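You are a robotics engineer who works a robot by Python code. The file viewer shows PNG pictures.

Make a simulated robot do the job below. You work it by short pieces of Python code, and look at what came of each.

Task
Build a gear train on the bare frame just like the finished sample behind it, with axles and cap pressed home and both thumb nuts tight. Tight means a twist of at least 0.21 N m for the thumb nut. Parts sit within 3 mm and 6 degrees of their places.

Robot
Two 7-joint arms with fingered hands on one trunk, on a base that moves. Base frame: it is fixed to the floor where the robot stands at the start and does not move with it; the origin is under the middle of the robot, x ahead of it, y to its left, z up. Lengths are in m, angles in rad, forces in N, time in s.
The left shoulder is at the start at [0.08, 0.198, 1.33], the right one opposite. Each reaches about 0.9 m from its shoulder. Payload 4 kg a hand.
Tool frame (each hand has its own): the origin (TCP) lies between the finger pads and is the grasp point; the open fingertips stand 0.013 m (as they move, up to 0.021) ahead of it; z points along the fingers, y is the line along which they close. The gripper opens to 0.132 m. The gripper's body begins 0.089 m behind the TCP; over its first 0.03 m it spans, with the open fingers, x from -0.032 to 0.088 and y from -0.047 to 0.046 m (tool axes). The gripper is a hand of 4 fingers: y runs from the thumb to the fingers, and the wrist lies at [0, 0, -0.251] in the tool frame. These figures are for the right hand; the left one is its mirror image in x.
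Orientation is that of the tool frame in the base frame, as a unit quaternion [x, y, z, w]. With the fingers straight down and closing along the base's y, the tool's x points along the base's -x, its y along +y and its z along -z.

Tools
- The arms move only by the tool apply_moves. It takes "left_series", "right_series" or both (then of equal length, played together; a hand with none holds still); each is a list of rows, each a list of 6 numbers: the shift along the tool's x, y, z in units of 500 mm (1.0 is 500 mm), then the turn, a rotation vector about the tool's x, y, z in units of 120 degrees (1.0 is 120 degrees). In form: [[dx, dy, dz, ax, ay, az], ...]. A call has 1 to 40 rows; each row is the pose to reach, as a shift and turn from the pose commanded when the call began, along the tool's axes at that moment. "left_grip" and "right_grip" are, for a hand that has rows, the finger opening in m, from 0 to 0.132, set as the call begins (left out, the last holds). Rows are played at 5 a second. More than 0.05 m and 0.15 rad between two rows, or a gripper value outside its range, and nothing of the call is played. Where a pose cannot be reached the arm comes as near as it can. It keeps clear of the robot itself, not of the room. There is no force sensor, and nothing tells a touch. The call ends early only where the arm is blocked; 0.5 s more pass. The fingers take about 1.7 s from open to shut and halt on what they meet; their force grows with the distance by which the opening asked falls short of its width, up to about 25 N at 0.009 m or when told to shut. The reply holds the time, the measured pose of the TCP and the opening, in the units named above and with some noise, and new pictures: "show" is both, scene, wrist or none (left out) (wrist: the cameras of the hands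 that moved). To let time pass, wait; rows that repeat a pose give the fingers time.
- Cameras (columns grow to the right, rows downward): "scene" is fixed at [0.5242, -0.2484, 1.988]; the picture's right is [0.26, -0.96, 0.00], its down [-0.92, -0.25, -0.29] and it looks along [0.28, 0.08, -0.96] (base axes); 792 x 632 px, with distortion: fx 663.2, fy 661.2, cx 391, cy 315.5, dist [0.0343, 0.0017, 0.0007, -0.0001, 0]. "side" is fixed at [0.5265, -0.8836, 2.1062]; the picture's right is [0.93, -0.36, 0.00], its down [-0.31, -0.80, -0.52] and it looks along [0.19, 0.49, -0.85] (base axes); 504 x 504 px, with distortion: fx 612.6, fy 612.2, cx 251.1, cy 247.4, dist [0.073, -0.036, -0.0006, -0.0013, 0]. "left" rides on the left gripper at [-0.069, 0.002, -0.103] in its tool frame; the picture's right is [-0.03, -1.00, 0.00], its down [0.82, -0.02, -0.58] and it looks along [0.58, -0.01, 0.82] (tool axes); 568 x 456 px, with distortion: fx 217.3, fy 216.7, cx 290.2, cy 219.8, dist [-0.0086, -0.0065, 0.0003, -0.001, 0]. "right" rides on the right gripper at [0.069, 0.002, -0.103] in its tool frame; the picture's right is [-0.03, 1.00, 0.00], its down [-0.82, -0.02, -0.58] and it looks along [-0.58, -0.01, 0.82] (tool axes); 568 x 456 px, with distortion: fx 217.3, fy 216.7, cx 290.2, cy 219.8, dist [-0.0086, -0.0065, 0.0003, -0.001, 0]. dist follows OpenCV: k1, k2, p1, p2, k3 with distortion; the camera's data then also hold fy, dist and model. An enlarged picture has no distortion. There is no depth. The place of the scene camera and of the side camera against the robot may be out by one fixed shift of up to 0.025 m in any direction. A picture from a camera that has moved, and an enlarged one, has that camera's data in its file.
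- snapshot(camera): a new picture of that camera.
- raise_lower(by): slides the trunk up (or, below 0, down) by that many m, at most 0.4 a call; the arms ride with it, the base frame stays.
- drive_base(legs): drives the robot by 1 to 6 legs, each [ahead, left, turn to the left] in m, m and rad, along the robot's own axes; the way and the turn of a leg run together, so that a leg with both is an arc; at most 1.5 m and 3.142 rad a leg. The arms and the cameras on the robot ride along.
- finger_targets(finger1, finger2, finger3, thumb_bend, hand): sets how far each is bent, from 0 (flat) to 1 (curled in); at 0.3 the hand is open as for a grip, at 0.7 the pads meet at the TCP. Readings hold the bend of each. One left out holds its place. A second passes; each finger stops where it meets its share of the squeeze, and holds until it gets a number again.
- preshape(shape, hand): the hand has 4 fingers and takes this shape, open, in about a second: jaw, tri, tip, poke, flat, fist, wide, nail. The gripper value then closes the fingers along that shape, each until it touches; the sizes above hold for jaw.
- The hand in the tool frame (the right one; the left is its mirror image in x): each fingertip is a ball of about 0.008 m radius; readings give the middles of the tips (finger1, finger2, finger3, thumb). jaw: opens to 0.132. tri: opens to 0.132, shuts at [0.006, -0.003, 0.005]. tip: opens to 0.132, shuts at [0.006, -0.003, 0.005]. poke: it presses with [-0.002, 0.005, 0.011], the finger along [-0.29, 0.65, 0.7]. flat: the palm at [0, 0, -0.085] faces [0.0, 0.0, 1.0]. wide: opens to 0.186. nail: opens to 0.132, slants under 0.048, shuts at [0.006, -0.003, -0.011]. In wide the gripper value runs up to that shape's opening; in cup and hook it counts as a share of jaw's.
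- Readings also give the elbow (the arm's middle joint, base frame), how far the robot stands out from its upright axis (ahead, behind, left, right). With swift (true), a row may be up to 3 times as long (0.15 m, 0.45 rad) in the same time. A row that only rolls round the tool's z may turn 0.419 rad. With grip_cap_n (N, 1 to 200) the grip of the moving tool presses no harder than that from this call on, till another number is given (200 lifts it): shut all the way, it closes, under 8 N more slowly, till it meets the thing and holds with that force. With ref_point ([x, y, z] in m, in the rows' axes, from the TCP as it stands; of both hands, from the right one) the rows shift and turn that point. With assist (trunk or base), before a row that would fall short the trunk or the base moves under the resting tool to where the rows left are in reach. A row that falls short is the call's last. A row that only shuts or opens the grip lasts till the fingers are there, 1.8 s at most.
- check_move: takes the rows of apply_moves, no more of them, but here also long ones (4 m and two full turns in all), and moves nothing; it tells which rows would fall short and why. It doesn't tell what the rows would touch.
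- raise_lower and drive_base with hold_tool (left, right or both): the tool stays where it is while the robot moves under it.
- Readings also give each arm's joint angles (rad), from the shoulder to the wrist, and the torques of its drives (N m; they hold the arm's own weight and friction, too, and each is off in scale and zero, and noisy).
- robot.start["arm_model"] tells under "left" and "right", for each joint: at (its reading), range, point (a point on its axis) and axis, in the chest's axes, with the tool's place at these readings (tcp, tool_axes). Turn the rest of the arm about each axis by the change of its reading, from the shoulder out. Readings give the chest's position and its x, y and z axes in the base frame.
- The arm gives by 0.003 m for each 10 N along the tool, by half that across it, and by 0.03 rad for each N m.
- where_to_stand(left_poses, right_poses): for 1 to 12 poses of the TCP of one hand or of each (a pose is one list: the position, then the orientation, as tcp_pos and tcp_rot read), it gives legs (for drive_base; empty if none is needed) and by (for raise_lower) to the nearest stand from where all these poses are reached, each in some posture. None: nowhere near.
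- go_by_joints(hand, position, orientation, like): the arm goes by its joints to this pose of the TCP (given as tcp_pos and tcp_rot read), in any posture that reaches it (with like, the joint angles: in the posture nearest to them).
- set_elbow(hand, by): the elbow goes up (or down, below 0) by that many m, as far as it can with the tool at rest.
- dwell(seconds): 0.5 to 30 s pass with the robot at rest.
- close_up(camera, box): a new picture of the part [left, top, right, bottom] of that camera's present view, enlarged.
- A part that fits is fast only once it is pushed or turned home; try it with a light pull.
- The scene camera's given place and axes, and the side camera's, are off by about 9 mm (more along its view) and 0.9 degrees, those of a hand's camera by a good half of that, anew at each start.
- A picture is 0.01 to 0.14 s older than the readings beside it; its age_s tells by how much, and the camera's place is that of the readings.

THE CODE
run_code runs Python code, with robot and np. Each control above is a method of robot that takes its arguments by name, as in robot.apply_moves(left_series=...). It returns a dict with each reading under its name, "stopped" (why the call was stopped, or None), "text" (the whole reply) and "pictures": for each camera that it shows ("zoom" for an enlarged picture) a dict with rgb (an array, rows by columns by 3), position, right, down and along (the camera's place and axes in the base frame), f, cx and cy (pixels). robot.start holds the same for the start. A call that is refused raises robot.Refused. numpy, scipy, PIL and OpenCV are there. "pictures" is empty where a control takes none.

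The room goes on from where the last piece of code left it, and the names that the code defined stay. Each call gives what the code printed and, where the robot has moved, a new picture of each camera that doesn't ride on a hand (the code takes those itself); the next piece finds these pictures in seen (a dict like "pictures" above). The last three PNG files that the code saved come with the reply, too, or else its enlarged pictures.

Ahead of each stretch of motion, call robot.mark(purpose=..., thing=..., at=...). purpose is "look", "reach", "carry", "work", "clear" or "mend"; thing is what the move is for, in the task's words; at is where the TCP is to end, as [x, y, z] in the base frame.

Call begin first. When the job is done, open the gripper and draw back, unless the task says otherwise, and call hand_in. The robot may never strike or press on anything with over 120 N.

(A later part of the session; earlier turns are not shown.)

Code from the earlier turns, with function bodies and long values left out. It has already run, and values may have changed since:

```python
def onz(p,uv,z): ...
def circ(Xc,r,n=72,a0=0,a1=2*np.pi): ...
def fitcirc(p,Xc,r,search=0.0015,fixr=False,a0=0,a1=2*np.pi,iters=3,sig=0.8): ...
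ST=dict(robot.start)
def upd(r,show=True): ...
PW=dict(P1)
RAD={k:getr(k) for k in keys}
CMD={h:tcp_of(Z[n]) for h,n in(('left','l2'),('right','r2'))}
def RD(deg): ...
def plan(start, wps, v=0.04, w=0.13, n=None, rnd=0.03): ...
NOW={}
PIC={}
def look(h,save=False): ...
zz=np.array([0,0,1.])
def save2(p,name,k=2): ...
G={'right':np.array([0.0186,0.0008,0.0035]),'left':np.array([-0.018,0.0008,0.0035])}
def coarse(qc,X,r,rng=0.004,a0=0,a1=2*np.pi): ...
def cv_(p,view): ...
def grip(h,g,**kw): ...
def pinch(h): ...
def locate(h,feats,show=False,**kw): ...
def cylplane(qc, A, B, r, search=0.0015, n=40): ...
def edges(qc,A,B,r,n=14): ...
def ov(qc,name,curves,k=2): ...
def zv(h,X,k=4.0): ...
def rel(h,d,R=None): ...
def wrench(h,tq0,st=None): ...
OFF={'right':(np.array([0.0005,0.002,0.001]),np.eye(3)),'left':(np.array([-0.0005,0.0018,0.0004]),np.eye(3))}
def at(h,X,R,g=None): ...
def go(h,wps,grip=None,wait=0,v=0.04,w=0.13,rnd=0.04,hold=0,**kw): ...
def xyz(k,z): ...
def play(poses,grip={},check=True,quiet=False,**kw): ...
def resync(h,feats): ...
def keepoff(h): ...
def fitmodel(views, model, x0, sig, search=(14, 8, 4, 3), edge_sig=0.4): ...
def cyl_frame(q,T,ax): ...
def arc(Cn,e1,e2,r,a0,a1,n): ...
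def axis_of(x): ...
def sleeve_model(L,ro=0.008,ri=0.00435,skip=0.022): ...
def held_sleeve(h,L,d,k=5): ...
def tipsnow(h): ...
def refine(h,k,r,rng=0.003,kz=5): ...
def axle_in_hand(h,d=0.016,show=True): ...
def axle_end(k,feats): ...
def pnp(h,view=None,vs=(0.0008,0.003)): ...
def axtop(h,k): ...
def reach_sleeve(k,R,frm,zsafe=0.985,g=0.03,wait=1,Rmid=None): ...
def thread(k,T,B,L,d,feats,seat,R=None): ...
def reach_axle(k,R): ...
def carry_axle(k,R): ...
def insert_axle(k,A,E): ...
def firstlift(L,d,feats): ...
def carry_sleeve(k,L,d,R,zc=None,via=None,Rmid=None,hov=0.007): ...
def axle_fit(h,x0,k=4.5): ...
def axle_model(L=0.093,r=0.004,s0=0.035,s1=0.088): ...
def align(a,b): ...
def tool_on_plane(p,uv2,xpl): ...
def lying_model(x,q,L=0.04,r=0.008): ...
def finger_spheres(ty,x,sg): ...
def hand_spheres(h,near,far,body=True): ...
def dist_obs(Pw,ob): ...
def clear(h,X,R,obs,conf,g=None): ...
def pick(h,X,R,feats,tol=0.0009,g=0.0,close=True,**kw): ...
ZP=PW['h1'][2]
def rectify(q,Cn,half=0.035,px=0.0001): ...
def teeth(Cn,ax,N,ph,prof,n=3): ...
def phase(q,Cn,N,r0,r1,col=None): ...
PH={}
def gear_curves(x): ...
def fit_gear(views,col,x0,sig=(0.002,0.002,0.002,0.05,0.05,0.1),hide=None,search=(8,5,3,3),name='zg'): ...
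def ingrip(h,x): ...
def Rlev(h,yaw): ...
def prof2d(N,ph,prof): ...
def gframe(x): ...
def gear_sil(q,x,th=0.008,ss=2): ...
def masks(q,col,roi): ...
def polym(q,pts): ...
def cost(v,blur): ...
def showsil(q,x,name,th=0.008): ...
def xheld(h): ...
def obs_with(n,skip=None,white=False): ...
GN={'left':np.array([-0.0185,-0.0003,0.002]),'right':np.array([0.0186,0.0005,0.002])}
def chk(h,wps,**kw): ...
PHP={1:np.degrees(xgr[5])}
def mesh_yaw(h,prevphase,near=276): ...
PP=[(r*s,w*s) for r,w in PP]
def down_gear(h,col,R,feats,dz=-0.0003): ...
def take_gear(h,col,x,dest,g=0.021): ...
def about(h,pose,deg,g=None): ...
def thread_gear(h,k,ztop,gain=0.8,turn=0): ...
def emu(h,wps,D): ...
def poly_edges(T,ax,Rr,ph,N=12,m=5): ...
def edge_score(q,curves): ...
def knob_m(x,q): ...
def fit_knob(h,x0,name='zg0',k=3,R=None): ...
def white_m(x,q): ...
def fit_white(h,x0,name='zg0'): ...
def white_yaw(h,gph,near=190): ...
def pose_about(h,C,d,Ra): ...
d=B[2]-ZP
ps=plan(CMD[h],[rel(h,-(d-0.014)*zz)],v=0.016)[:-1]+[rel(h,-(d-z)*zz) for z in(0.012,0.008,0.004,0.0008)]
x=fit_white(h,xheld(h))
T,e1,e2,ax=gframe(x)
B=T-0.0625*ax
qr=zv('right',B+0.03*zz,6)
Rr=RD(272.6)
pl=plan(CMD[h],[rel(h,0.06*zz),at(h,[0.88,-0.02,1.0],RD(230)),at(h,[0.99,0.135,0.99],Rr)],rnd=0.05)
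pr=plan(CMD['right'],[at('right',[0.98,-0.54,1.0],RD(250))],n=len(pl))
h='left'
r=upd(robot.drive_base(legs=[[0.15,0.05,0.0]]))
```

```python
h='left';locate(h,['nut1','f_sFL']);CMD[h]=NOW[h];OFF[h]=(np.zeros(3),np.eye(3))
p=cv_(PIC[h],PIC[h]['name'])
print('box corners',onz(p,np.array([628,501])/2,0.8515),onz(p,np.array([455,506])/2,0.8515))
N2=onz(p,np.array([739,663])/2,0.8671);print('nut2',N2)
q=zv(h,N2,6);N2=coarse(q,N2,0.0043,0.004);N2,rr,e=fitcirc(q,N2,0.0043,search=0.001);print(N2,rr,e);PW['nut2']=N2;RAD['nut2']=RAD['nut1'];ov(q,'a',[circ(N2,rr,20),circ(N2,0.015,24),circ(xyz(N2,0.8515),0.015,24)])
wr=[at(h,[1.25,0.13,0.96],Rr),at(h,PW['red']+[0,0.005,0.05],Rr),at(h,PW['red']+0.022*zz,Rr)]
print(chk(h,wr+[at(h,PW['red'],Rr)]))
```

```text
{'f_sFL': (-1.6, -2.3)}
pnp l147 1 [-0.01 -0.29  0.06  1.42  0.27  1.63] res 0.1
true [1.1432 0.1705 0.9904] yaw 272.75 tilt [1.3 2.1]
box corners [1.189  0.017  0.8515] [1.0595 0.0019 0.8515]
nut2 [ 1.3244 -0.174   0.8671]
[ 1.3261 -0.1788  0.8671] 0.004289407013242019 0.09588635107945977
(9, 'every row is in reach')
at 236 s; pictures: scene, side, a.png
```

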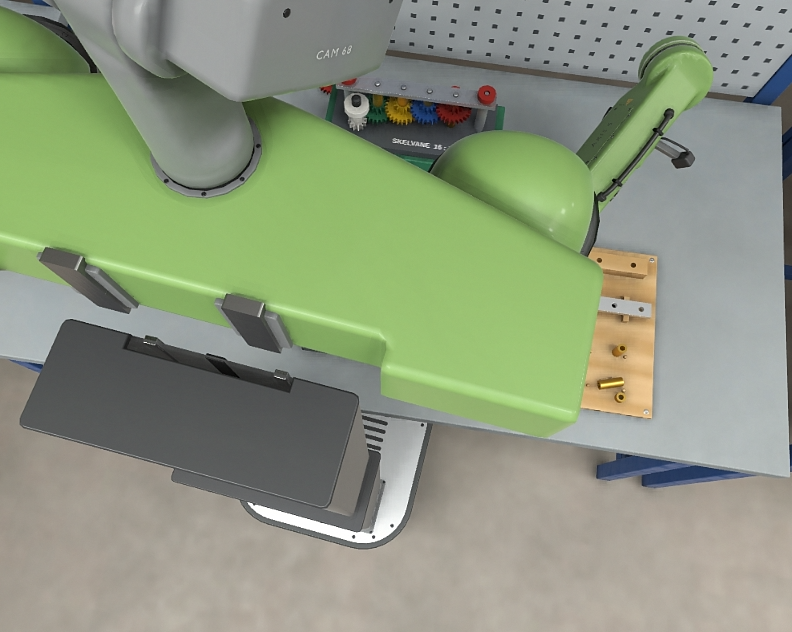

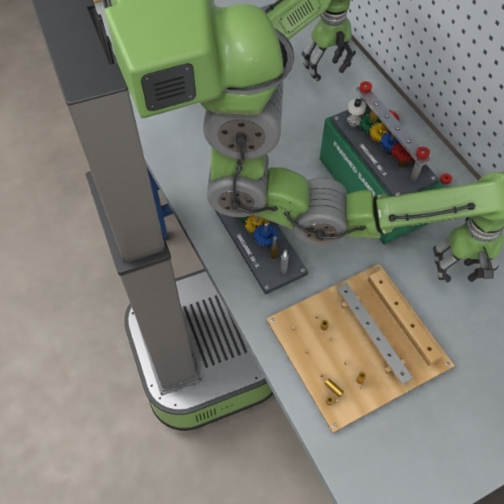

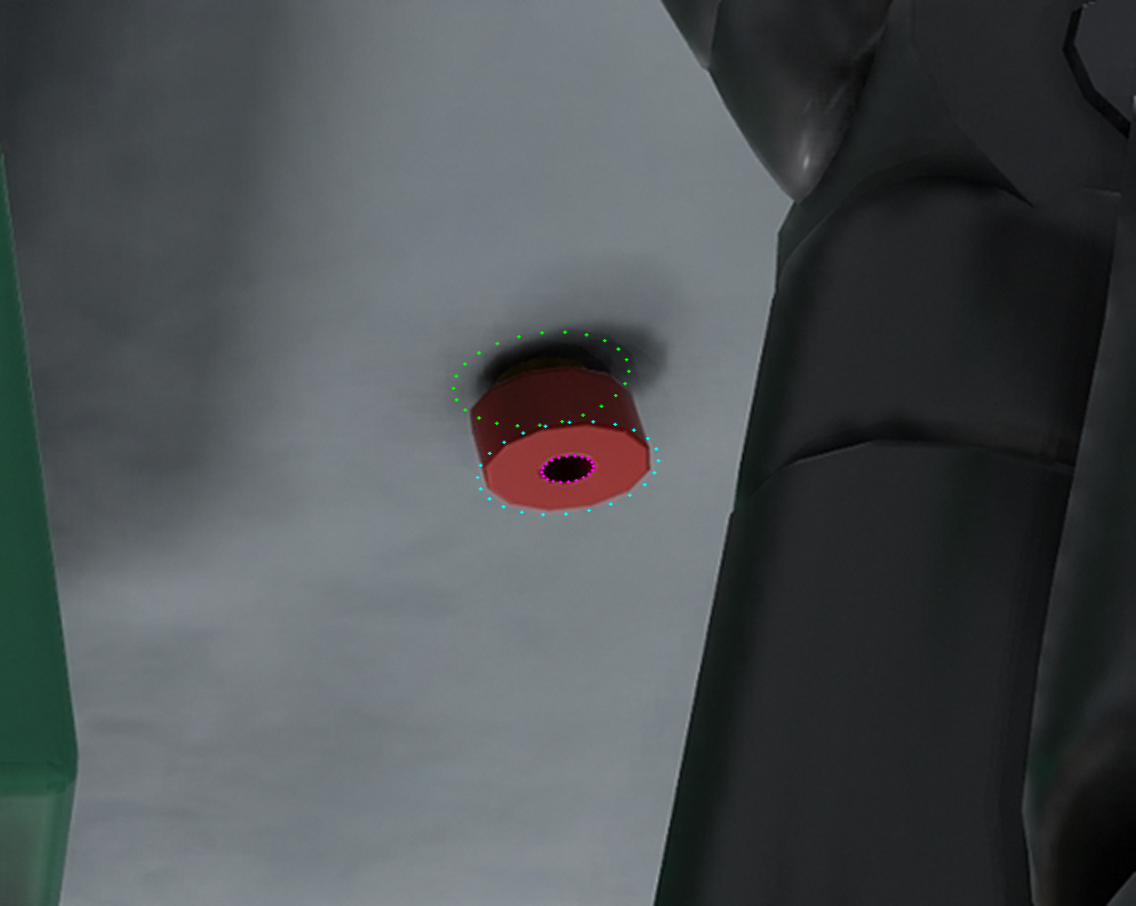

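```python
h='left';go(h,wr,grip=0.044,rnd=0.05)
save2(PIC[h],'L',2)
q=zv(h,PW['red'],3);X=coarse(q,PW['red'],0.00435,0.006);xr=fit_gear([q],'red',np.r_[X,0,0,PH['red']],sig=(0.002,0.002,0.002,0.01,0.01,0.1));print((xr[:3]-PW['red'])*1000,ST['left_elbow'])
```

```text
left l148 tcp [1.2924 0.046  0.8959] yaw 272.91 err mm [-1.5 -0.2  1.1] mrad [ 2.4 -0.9  5.4] grip 0.0433 q [-0.122, 0.66, 0.138, 0.698, 2.576, 1.803, -0.398] tq [-0.59, 14.58, 11.73, 5.17, -0.02, -0.04, 0.0]
red top [1.2916 0.0639 0.871 ] tilt deg [ 0.13 -0.37] phase -12.3 res 0.26 [78]
[-0.816  -0.2063 -0.2088] [0.9893, 0.0795, 1.2066]
at 239 s; pictures: scene, side, L.png, zg0.png
```

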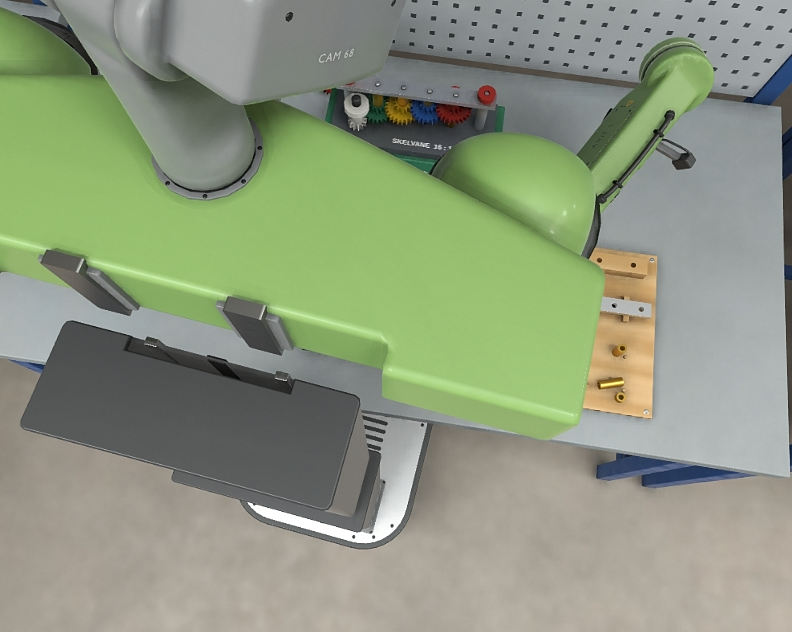

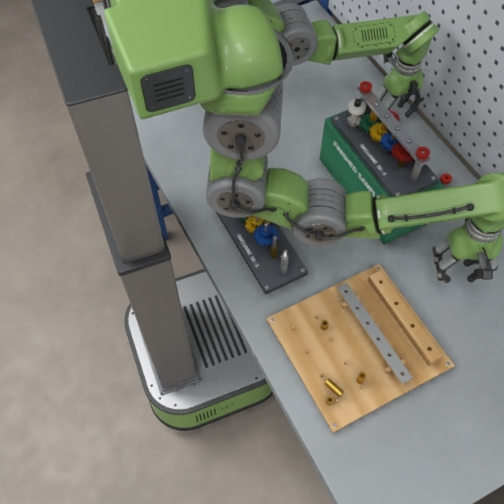

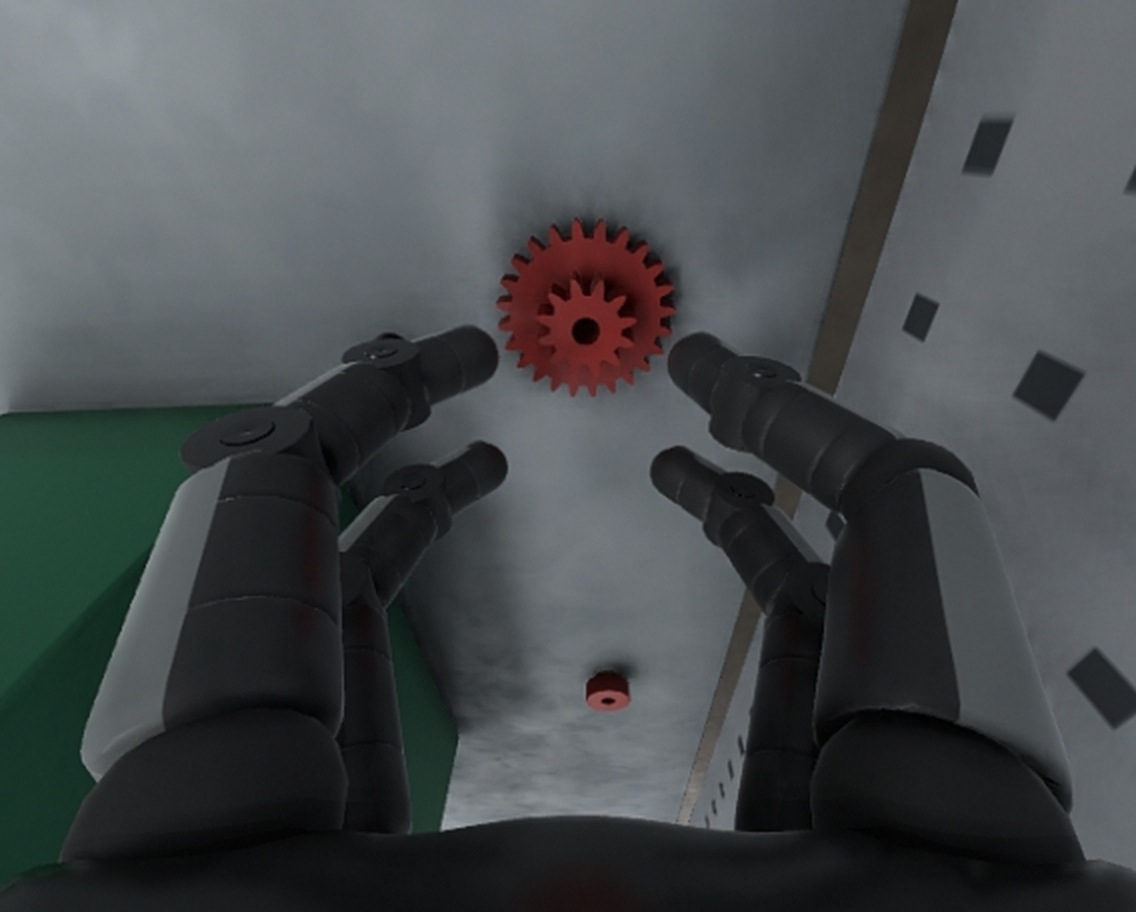

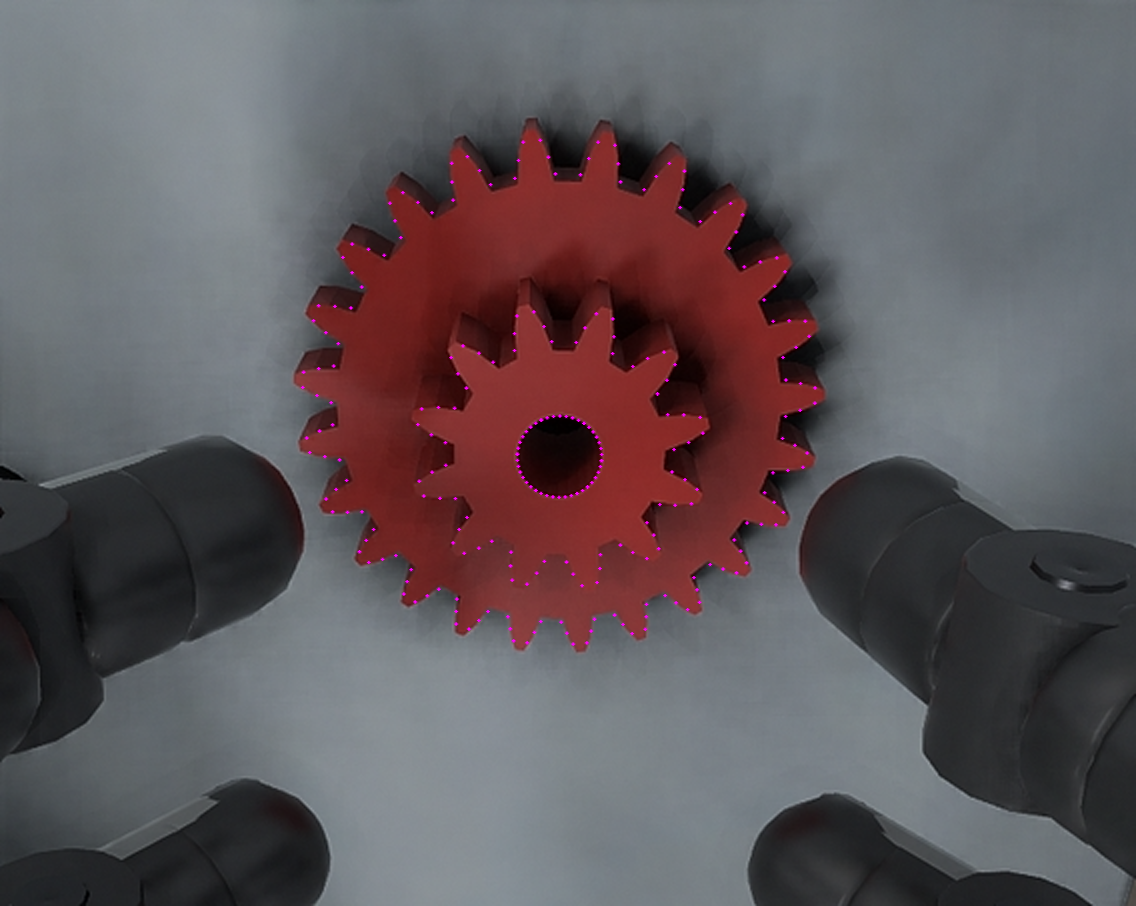

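```python
h='left';locate(h,['red']);keepoff(h)
q=zv(h,PW['nut2'],6);N2=coarse(q,PW['nut2'],0.0043,0.006);N2,rr,e=fitcirc(q,N2,0.0043,search=0.001);print('nut2',N2,rr,e);PW['nut2']=N2
print('box back-right corner',onz(cv_(PIC[h],PIC[h]['name']),np.array([458,735])/2,0.8515))
x,o=down_gear(h,'red',Rr,['red']);print(ST['left_elbow'])
```

```text
{'red': (-0.8, -0.1)}
pnp l148 1 [ 0.65 -0.04 -0.02  0.09  1.13  0.28] res 0.0
true [1.2932 0.0461 0.8958] yaw 272.94 tilt [2.  2.6]
nut2 [ 1.3273 -0.1772  0.8671] 0.004373581884881114 0.06557014983740739
box back-right corner [ 1.2216 -0.2774  0.8515]
left l149 tcp [1.2919 0.0453 0.8732] yaw 272.80 err mm [-2.8 -1.   1.9] mrad [ 0.7 -1.8  3.5] grip 0.0433 q [-0.12, 0.733, 0.051, 0.614, 2.634, 1.67, -0.34] tq [-0.87, 15.6, 10.55, 4.42, 0.12, -0.15, 0.06]
{'red': (-1.8, -1.9)}
pnp l149 1 [ 1.74 -1.4  -0.2   1.8   1.97  0.32] res 0.1
true [1.2938 0.0469 0.8724] yaw 272.85 tilt [3.4 2.6]
red top [1.2924 0.0642 0.8713] tilt deg [ 0.01 -0.49] phase -12.4 res 0.25 [70]
in tool [-17.3525   0.5243   1.1133] want [-18.    0.7   1.5]
[0.9986, 0.0808, 1.2126]
at 240 s; pictures: scene, side, zg0.png
```

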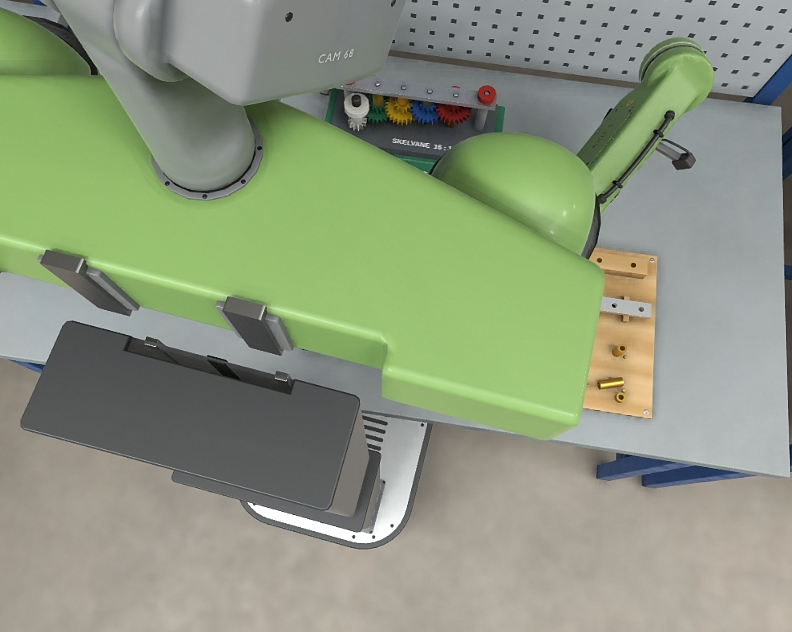

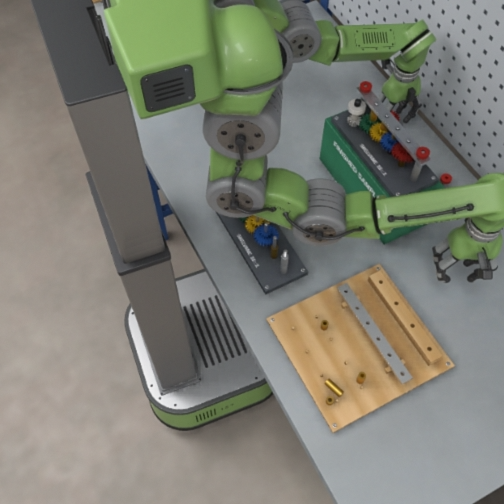

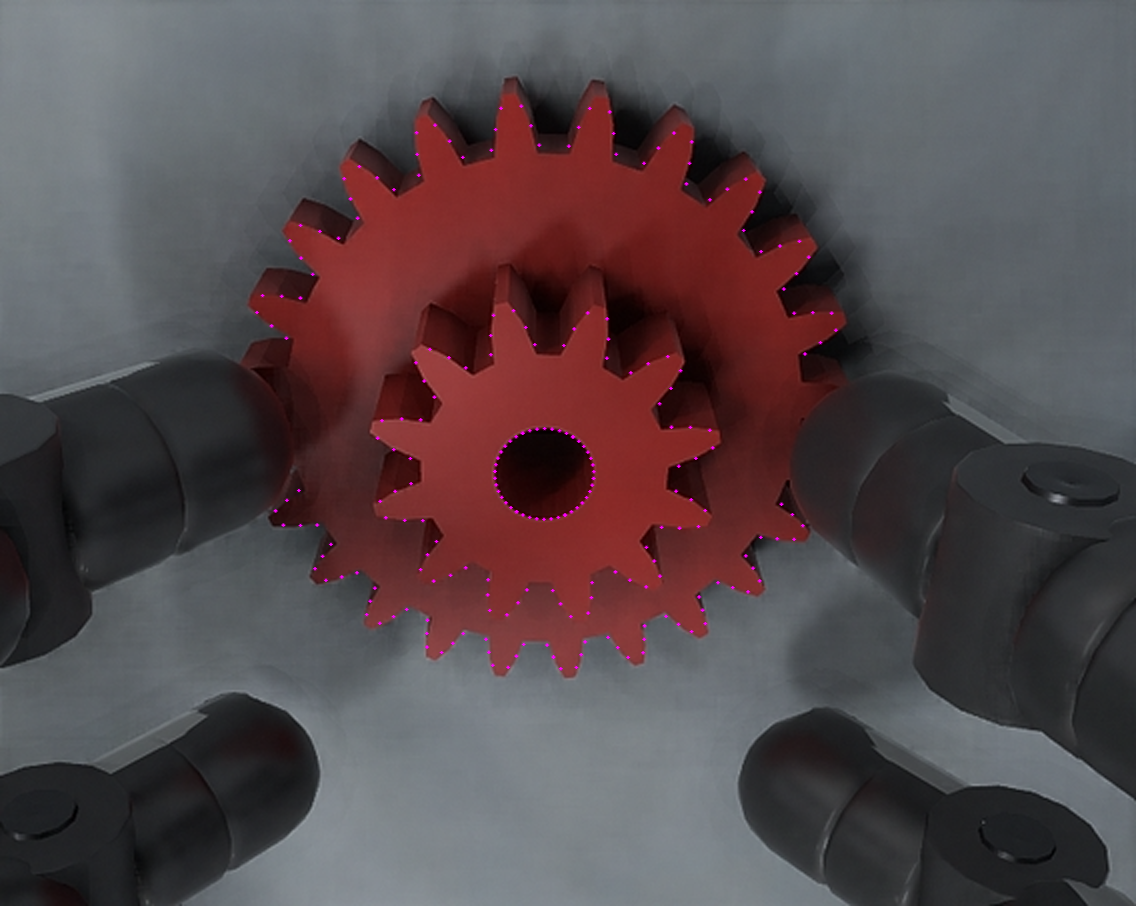

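```python
h='left';x=take_gear(h,'red',x,at(h,xyz('h4',ZP+0.06),RD(270))[0],g=0.0225);print(mesh_yaw(h,PHP[3]))
```

```text
left l150 tcp [1.2923 0.0448 0.8733] yaw 272.79 err mm [-2.4 -1.5  2. ] mrad [ 0.8 -2.   3.3] grip 0.0255 q [-0.122, 0.737, 0.049, 0.613, 2.635, 1.669, -0.339] tq [-0.78, 14.83, 10.66, 4.89, -0.07, -0.03, 0.04]
241.1 0.0255 [0.63, 0.66, 0.66, 0.61] [[-17.9, 20.7, 4.7], [18.5, 15.7, 3.5], [18.0, -14.6, 2.8], [-17.9, -21.7, 4.5]]
left l151 tcp [1.2941 0.0444 0.8785] yaw 272.74 err mm [-0.7 -1.9  1.2] mrad [ 2.2 -3.   2.5] grip 0.0245 q [-0.122, 0.719, 0.07, 0.632, 2.621, 1.7, -0.353] tq [-0.86, 15.26, 10.68, 4.85, 0.02, -0.12, 0.03]
242.3 0.0245 [0.63, 0.67, 0.67, 0.62] [[-17.9, 20.7, 4.7], [17.6, 15.0, 2.9], [18.3, -14.9, 3.8], [-17.9, -21.7, 4.5]]
red top [1.2927 0.0625 0.8767] tilt deg [0.59 0.14] phase -12.6 res 0.25 [64]
in tool [-18.16   0.55   1.78] axis [-0.24 -0.78] dph 14.7
269.9666061342775
at 242 s; pictures: scene, side, zg0.png
```

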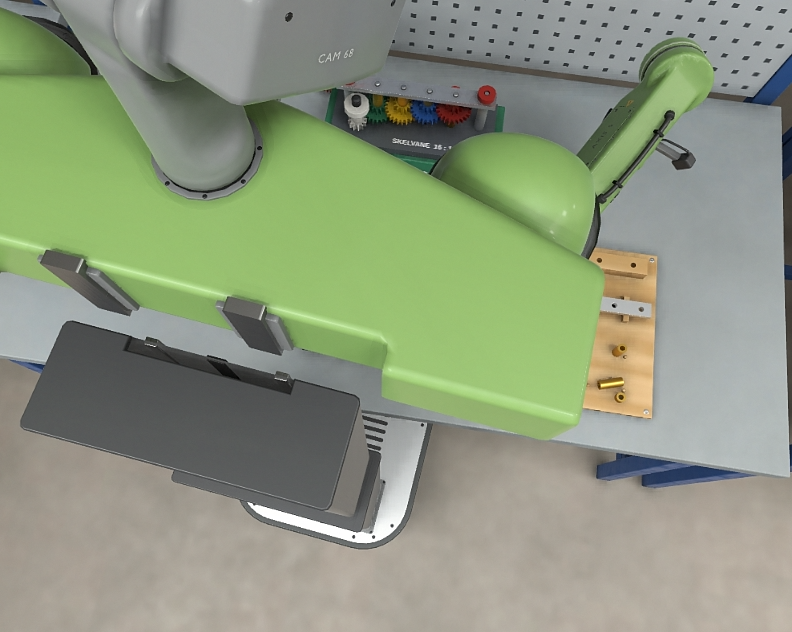

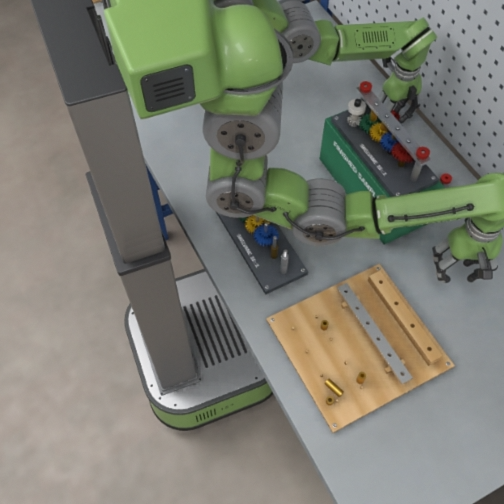

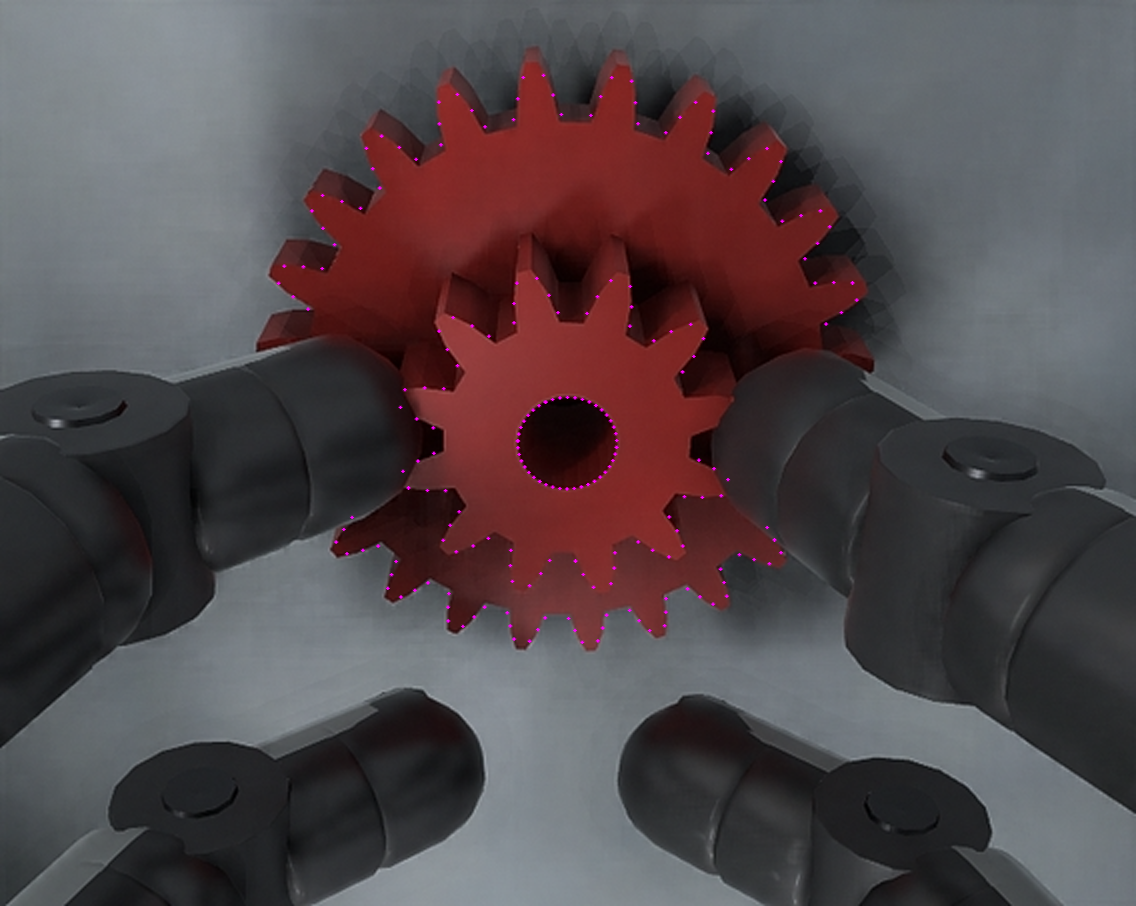

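```python
h='left';yw=mesh_yaw(h,PHP[3]);R=Rlev(h,yw);pn=pinch(h)
go(h,[at(h,pn+[0,0.01,0.045],CMD[h][1]),at(h,[1.24,0.145,0.935],R),at(h,[1.15,0.175,0.94],R)],v=0.035,rnd=0.05);tipsnow(h)
r=upd(robot.drive_base(legs=[[-0.243,-0.083,0.0]]));print(ST['chest position'],ST['time'])
for k in('right','left'):
    look(k);CMD[k]=NOW[k];OFF[k]=(np.zeros(3),np.eye(3))
tipsnow(h);save2(PIC[h],'L',2);save2(PIC['right'],'R',2)
q=zv(h,pinch(h),3);x0=xheld(h);x0[:3]=coarse(q,x0[:3],0.00435,0.003);x=fit_gear([q],'red',x0);ingrip(h,x)
```

```text
left l152 tcp [1.1466 0.1577 0.9432] yaw 270.21 err mm [-4.6 -1.   2.8] mrad [-3.9 -3.8  4.2] grip 0.023 q [0.117, -0.115, 0.667, 1.314, 2.276, 2.34, -0.986] tq [-1.17, 8.48, 10.43, 5.05, -0.12, -0.01, 0.0]
244.5 0.023 [0.63, 0.67, 0.67, 0.62] [[-17.9, 20.7, 4.7], [18.1, 14.8, 3.7], [17.9, -13.9, 3.8], [-17.9, -21.7, 4.5]]
[0.4218, -0.1744, 1.4321] 247.0
247.0 0.0225 [0.63, 0.67, 0.67, 0.63] [[-17.9, 20.7, 4.7], [18.1, 14.8, 3.7], [17.9, -13.9, 3.8], [-18.0, -20.8, 6.2]]
red top [0.9035 0.0908 0.94  ] tilt deg [1.24 0.65] phase -14.9 res 0.25 [62]
in tool [-18.25   0.57   2.67] axis [-0.62 -2.08] dph 14.8
at 247 s; pictures: scene, side, L.png, R.png, zg0.png
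```

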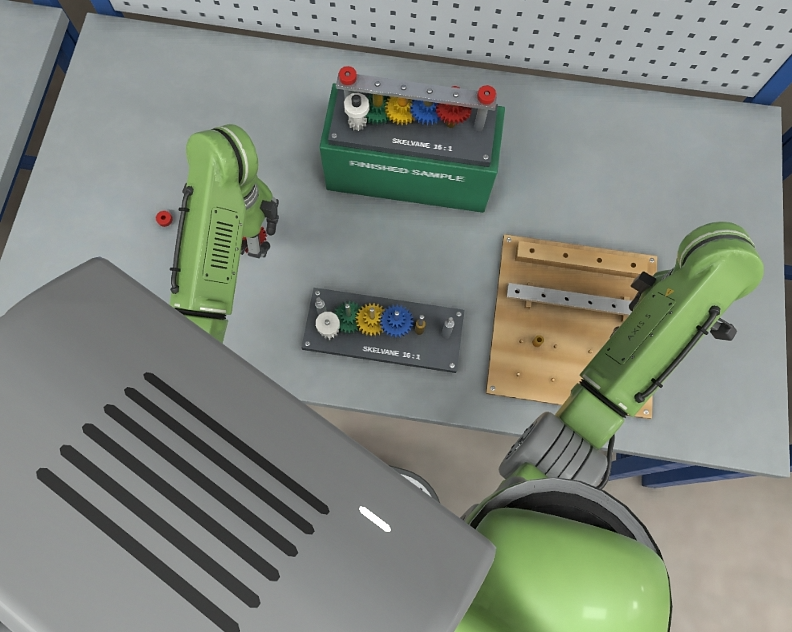

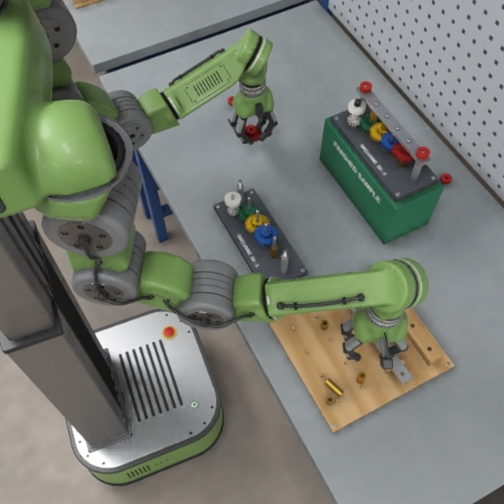

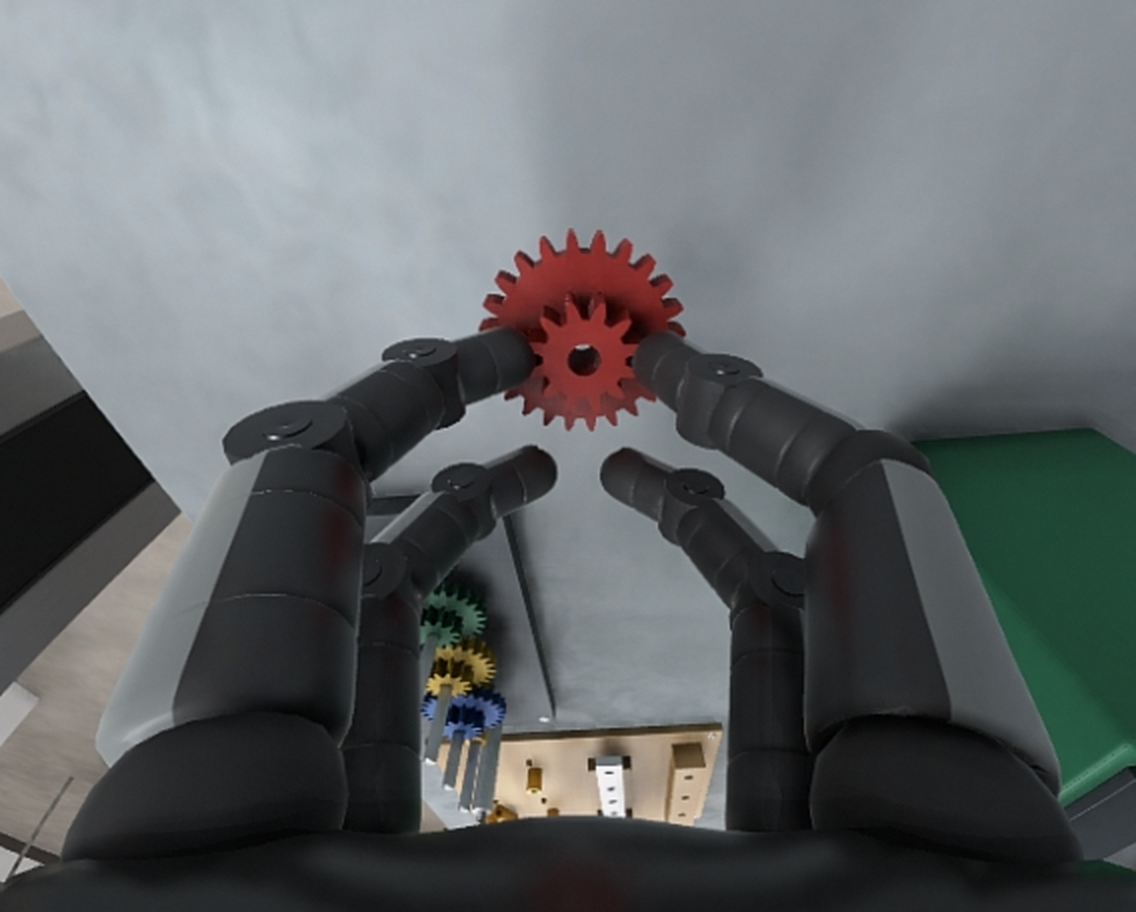

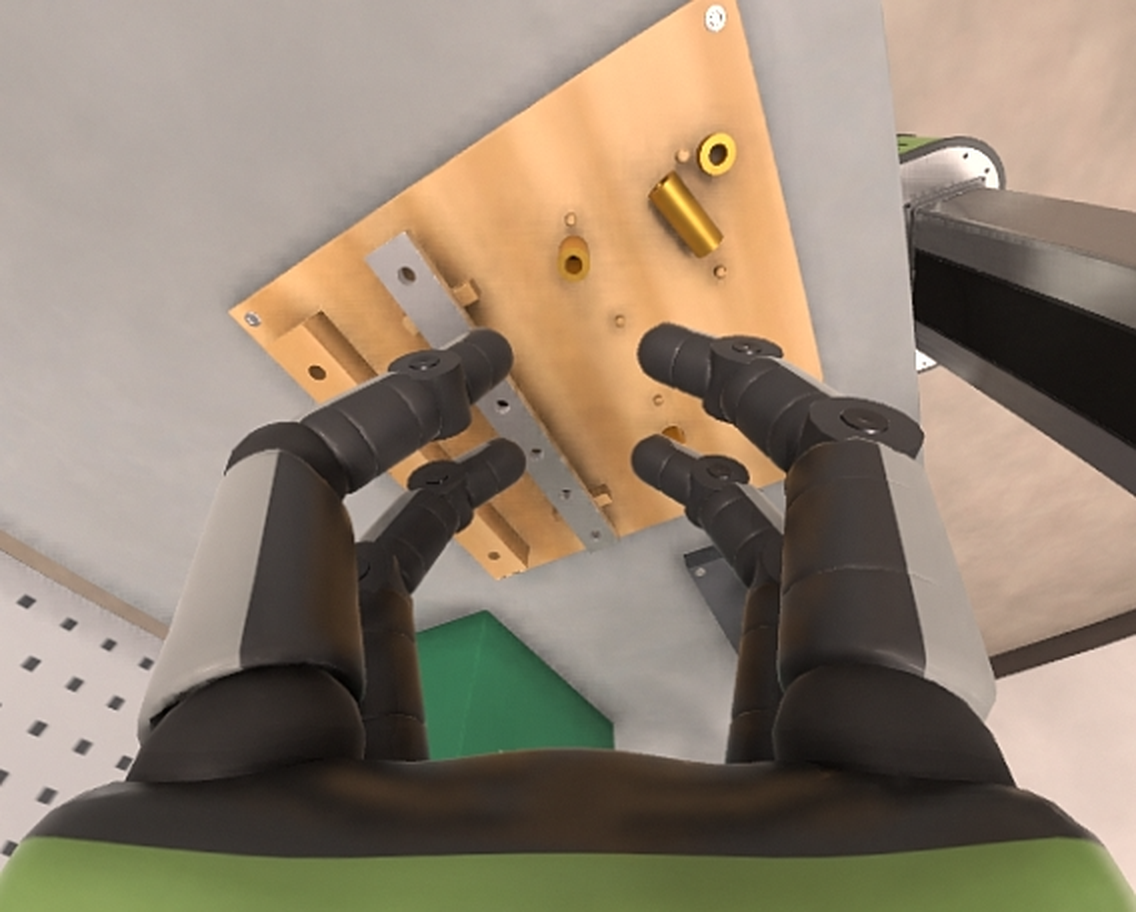

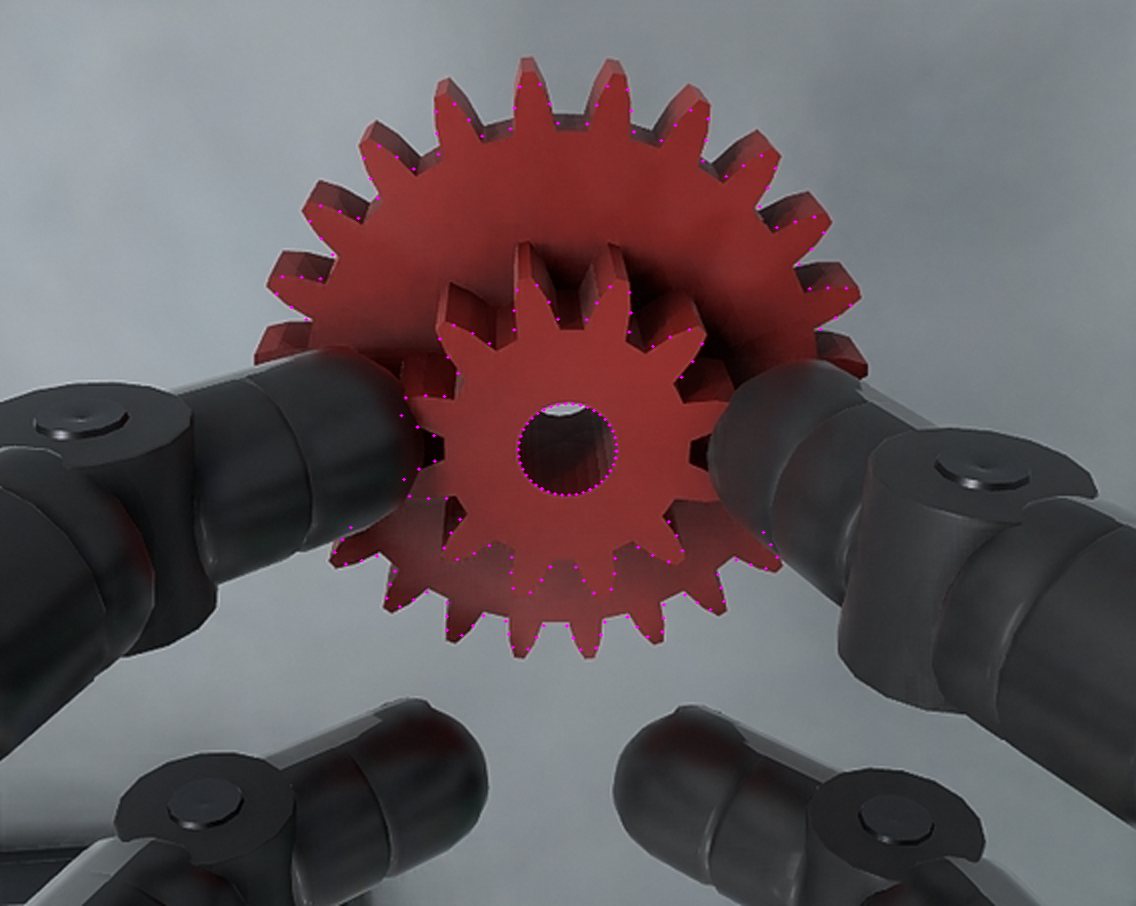

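```python
h='left'
qs=zv('scene',xyz('h3',ZP+0.05),6);X=xyz('h3',ZP+0.0495)
xb=fit_gear([qs],'blue',np.r_[coarse(qs,X,0.004,0.003),0,0,np.radians(PHP[3])],sig=(0.002,0.002,0.0005,0.002,0.002,0.1),hide=lambda i:i<6,search=(5,3,3))
ob=obs_with(3,['b4'],white=True);y0=mesh_yaw(h,np.degrees(xb[5]));print(y0)
for yaw in y0+15*np.array([-8,-7,-4,-3,0,1,4,5]):
    print(round(yaw,1),[min(clear(h,xyz('h4',ZP+0.0605+z),Rlev(h,yaw+d),ob,[cf]) for z in(0,0.005,0.01,0.015,0.02,0.03)) for d,cf in((0,(20.7,14.3)),(0,(25,25)),(-1.5,(20.7,14.3)),(1.5,(20.7,14.3)))])
```

```text
blue top [ 0.8308 -0.1897  0.9177] tilt deg [-0.01  0.  ] phase -10.4 res 0.38 [70]
269.80163086720904
149.8 [(np.float64(-3.0), 'a3'), (np.float64(-2.2), 'a3'), (np.float64(-4.0), 'a3'), (np.float64(-1.9), 'a3')]
164.8 [(np.float64(-2.2), 'a3'), (np.float64(-2.6), 'a3'), (np.float64(-1.3), 'a3'), (np.float64(-3.0), 'a3')]
209.8 [(np.float64(1.3), 'a3'), (np.float64(1.1), 'a3'), (np.float64(0.4), 'a3'), (np.float64(2.2), 'a3')]
224.8 [(np.float64(-4.1), 'studR'), (np.float64(-8.5), 'studR'), (np.float64(-2.9), 'studR'), (np.float64(-5.2), 'studR')]
269.8 [(np.float64(-2.9), 'postR'), (np.float64(5.9), 'postR'), (np.float64(-3.8), 'postR'), (np.float64(-2.0), 'postR')]
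284.8 [(np.float64(-4.6), 'postR'), (np.float64(3.8), 'postR'), (np.float64(-3.7), 'postR'), (np.float64(-5.5), 'postR')]
329.8 [(np.float64(-2.9), 'studR'), (np.float64(-6.8), 'studR'), (np.float64(-4.0), 'studR'), (np.float64(-1.8), 'studR')]
344.8 [(np.float64(0.7), 'a3'), (np.float64(0.1), 'a3'), (np.float64(1.5), 'a3'), (np.float64(-0.1), 'a3')]
at 247 s; pictures: zg0.png
```

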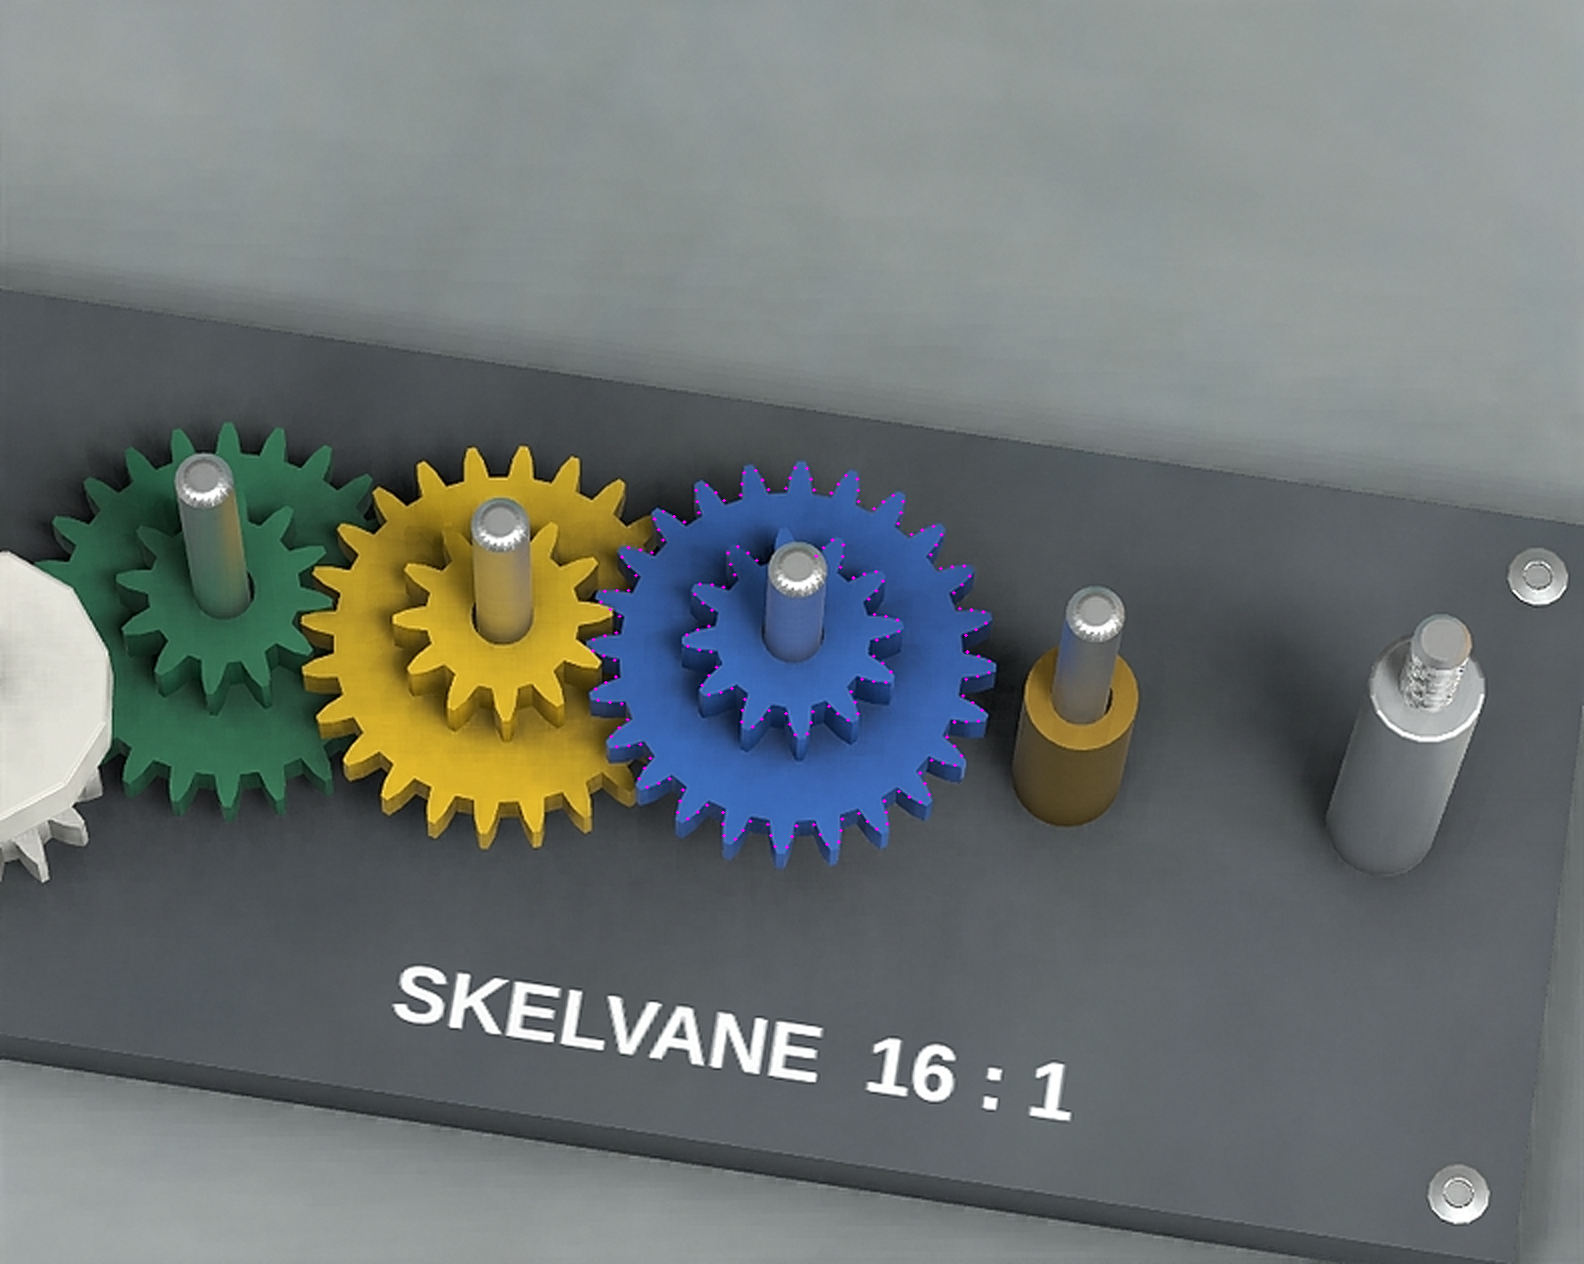

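```python
h='left';PHP[3]=np.degrees(xb[5]);locate(h,['br1','b_sBL','f_sBR']);keepoff(h);R=Rlev(h,210.5);pn=pinch(h)
robot.mark(purpose='carry',thing='red gear',at=list(at(h,xyz('h4',ZP+0.06),R)[0]))
go(h,[at(h,[0.895,-0.03,0.995],Rlev(h,245)),at(h,xyz(PW['h4']+[0.02,0.03,0],0.997),R),at(h,xyz('h4',0.99),R),at(h,xyz('h4',0.9484+0.027),R)],v=0.038,rnd=0.05);tipsnow(h)
save2(PIC[h],'L',2)
locate(h,['f_sBR','f_sFR','f_sFL','f_sBL','b_sFL','postR','t3']);keepoff(h)
q=zv(h,pinch(h),3);x0=xheld(h);x0[:3]=coarse(q,x0[:3],0.00435,0.003);x=fit_gear([q],'red',x0);ingrip(h,x)
print((x[:3]-0.02*axis_of(x)-PW['t4'])*1000,mesh_yaw(h,PHP[3],210))
```

```text
{}
pnp l154 0 [0. 0. 0. 0. 0. 0.] res None
true [0.9042 0.0725 0.9427] yaw 270.30 tilt [14.6 -0.4]
left l155 tcp [ 0.8198 -0.2408  0.979 ] yaw 210.46 err mm [ 0.1 -0.5  1.2] mrad [-0.3 -0.2 -0.9] grip 0.0233 q [-0.696, -0.154, 0.812, 1.279, 2.206, 2.436, -1.283] tq [-0.45, 7.78, 10.58, 5.4, 0.1, -0.14, 0.03]
249.9 0.0233 [0.62, 0.65, 0.65, 0.62] [[-18.5, 21.5, 5.9], [17.7, 15.8, 4.3], [18.5, -15.9, 5.1], [-17.5, -20.9, 4.8]]
{'f_sBR': (-1.0, -1.0), 'f_sFR': (-1.5, -1.0), 'b_sFL': (-2.0, -1.2), 't3': (-1.4, -0.5)}
pnp l155 4 [-0.25 -1.79  0.24 -0.76  1.87 -0.37] res 1.7
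true [ 0.8209 -0.2401  0.9779] yaw 210.54 tilt [ 27.9 -27.6]
red top [ 0.8362 -0.2301  0.9746] tilt deg [-0.18  1.8 ] phase -14.6 res 0.39 [60]
in tool [-18.21   0.97   3.39] axis [-1.33 -0.53] dph 14.9
[ 0.9785 -0.1751  6.2758] 209.7831266168988
at 250 s; pictures: scene, side, L.png, zg0.png
```

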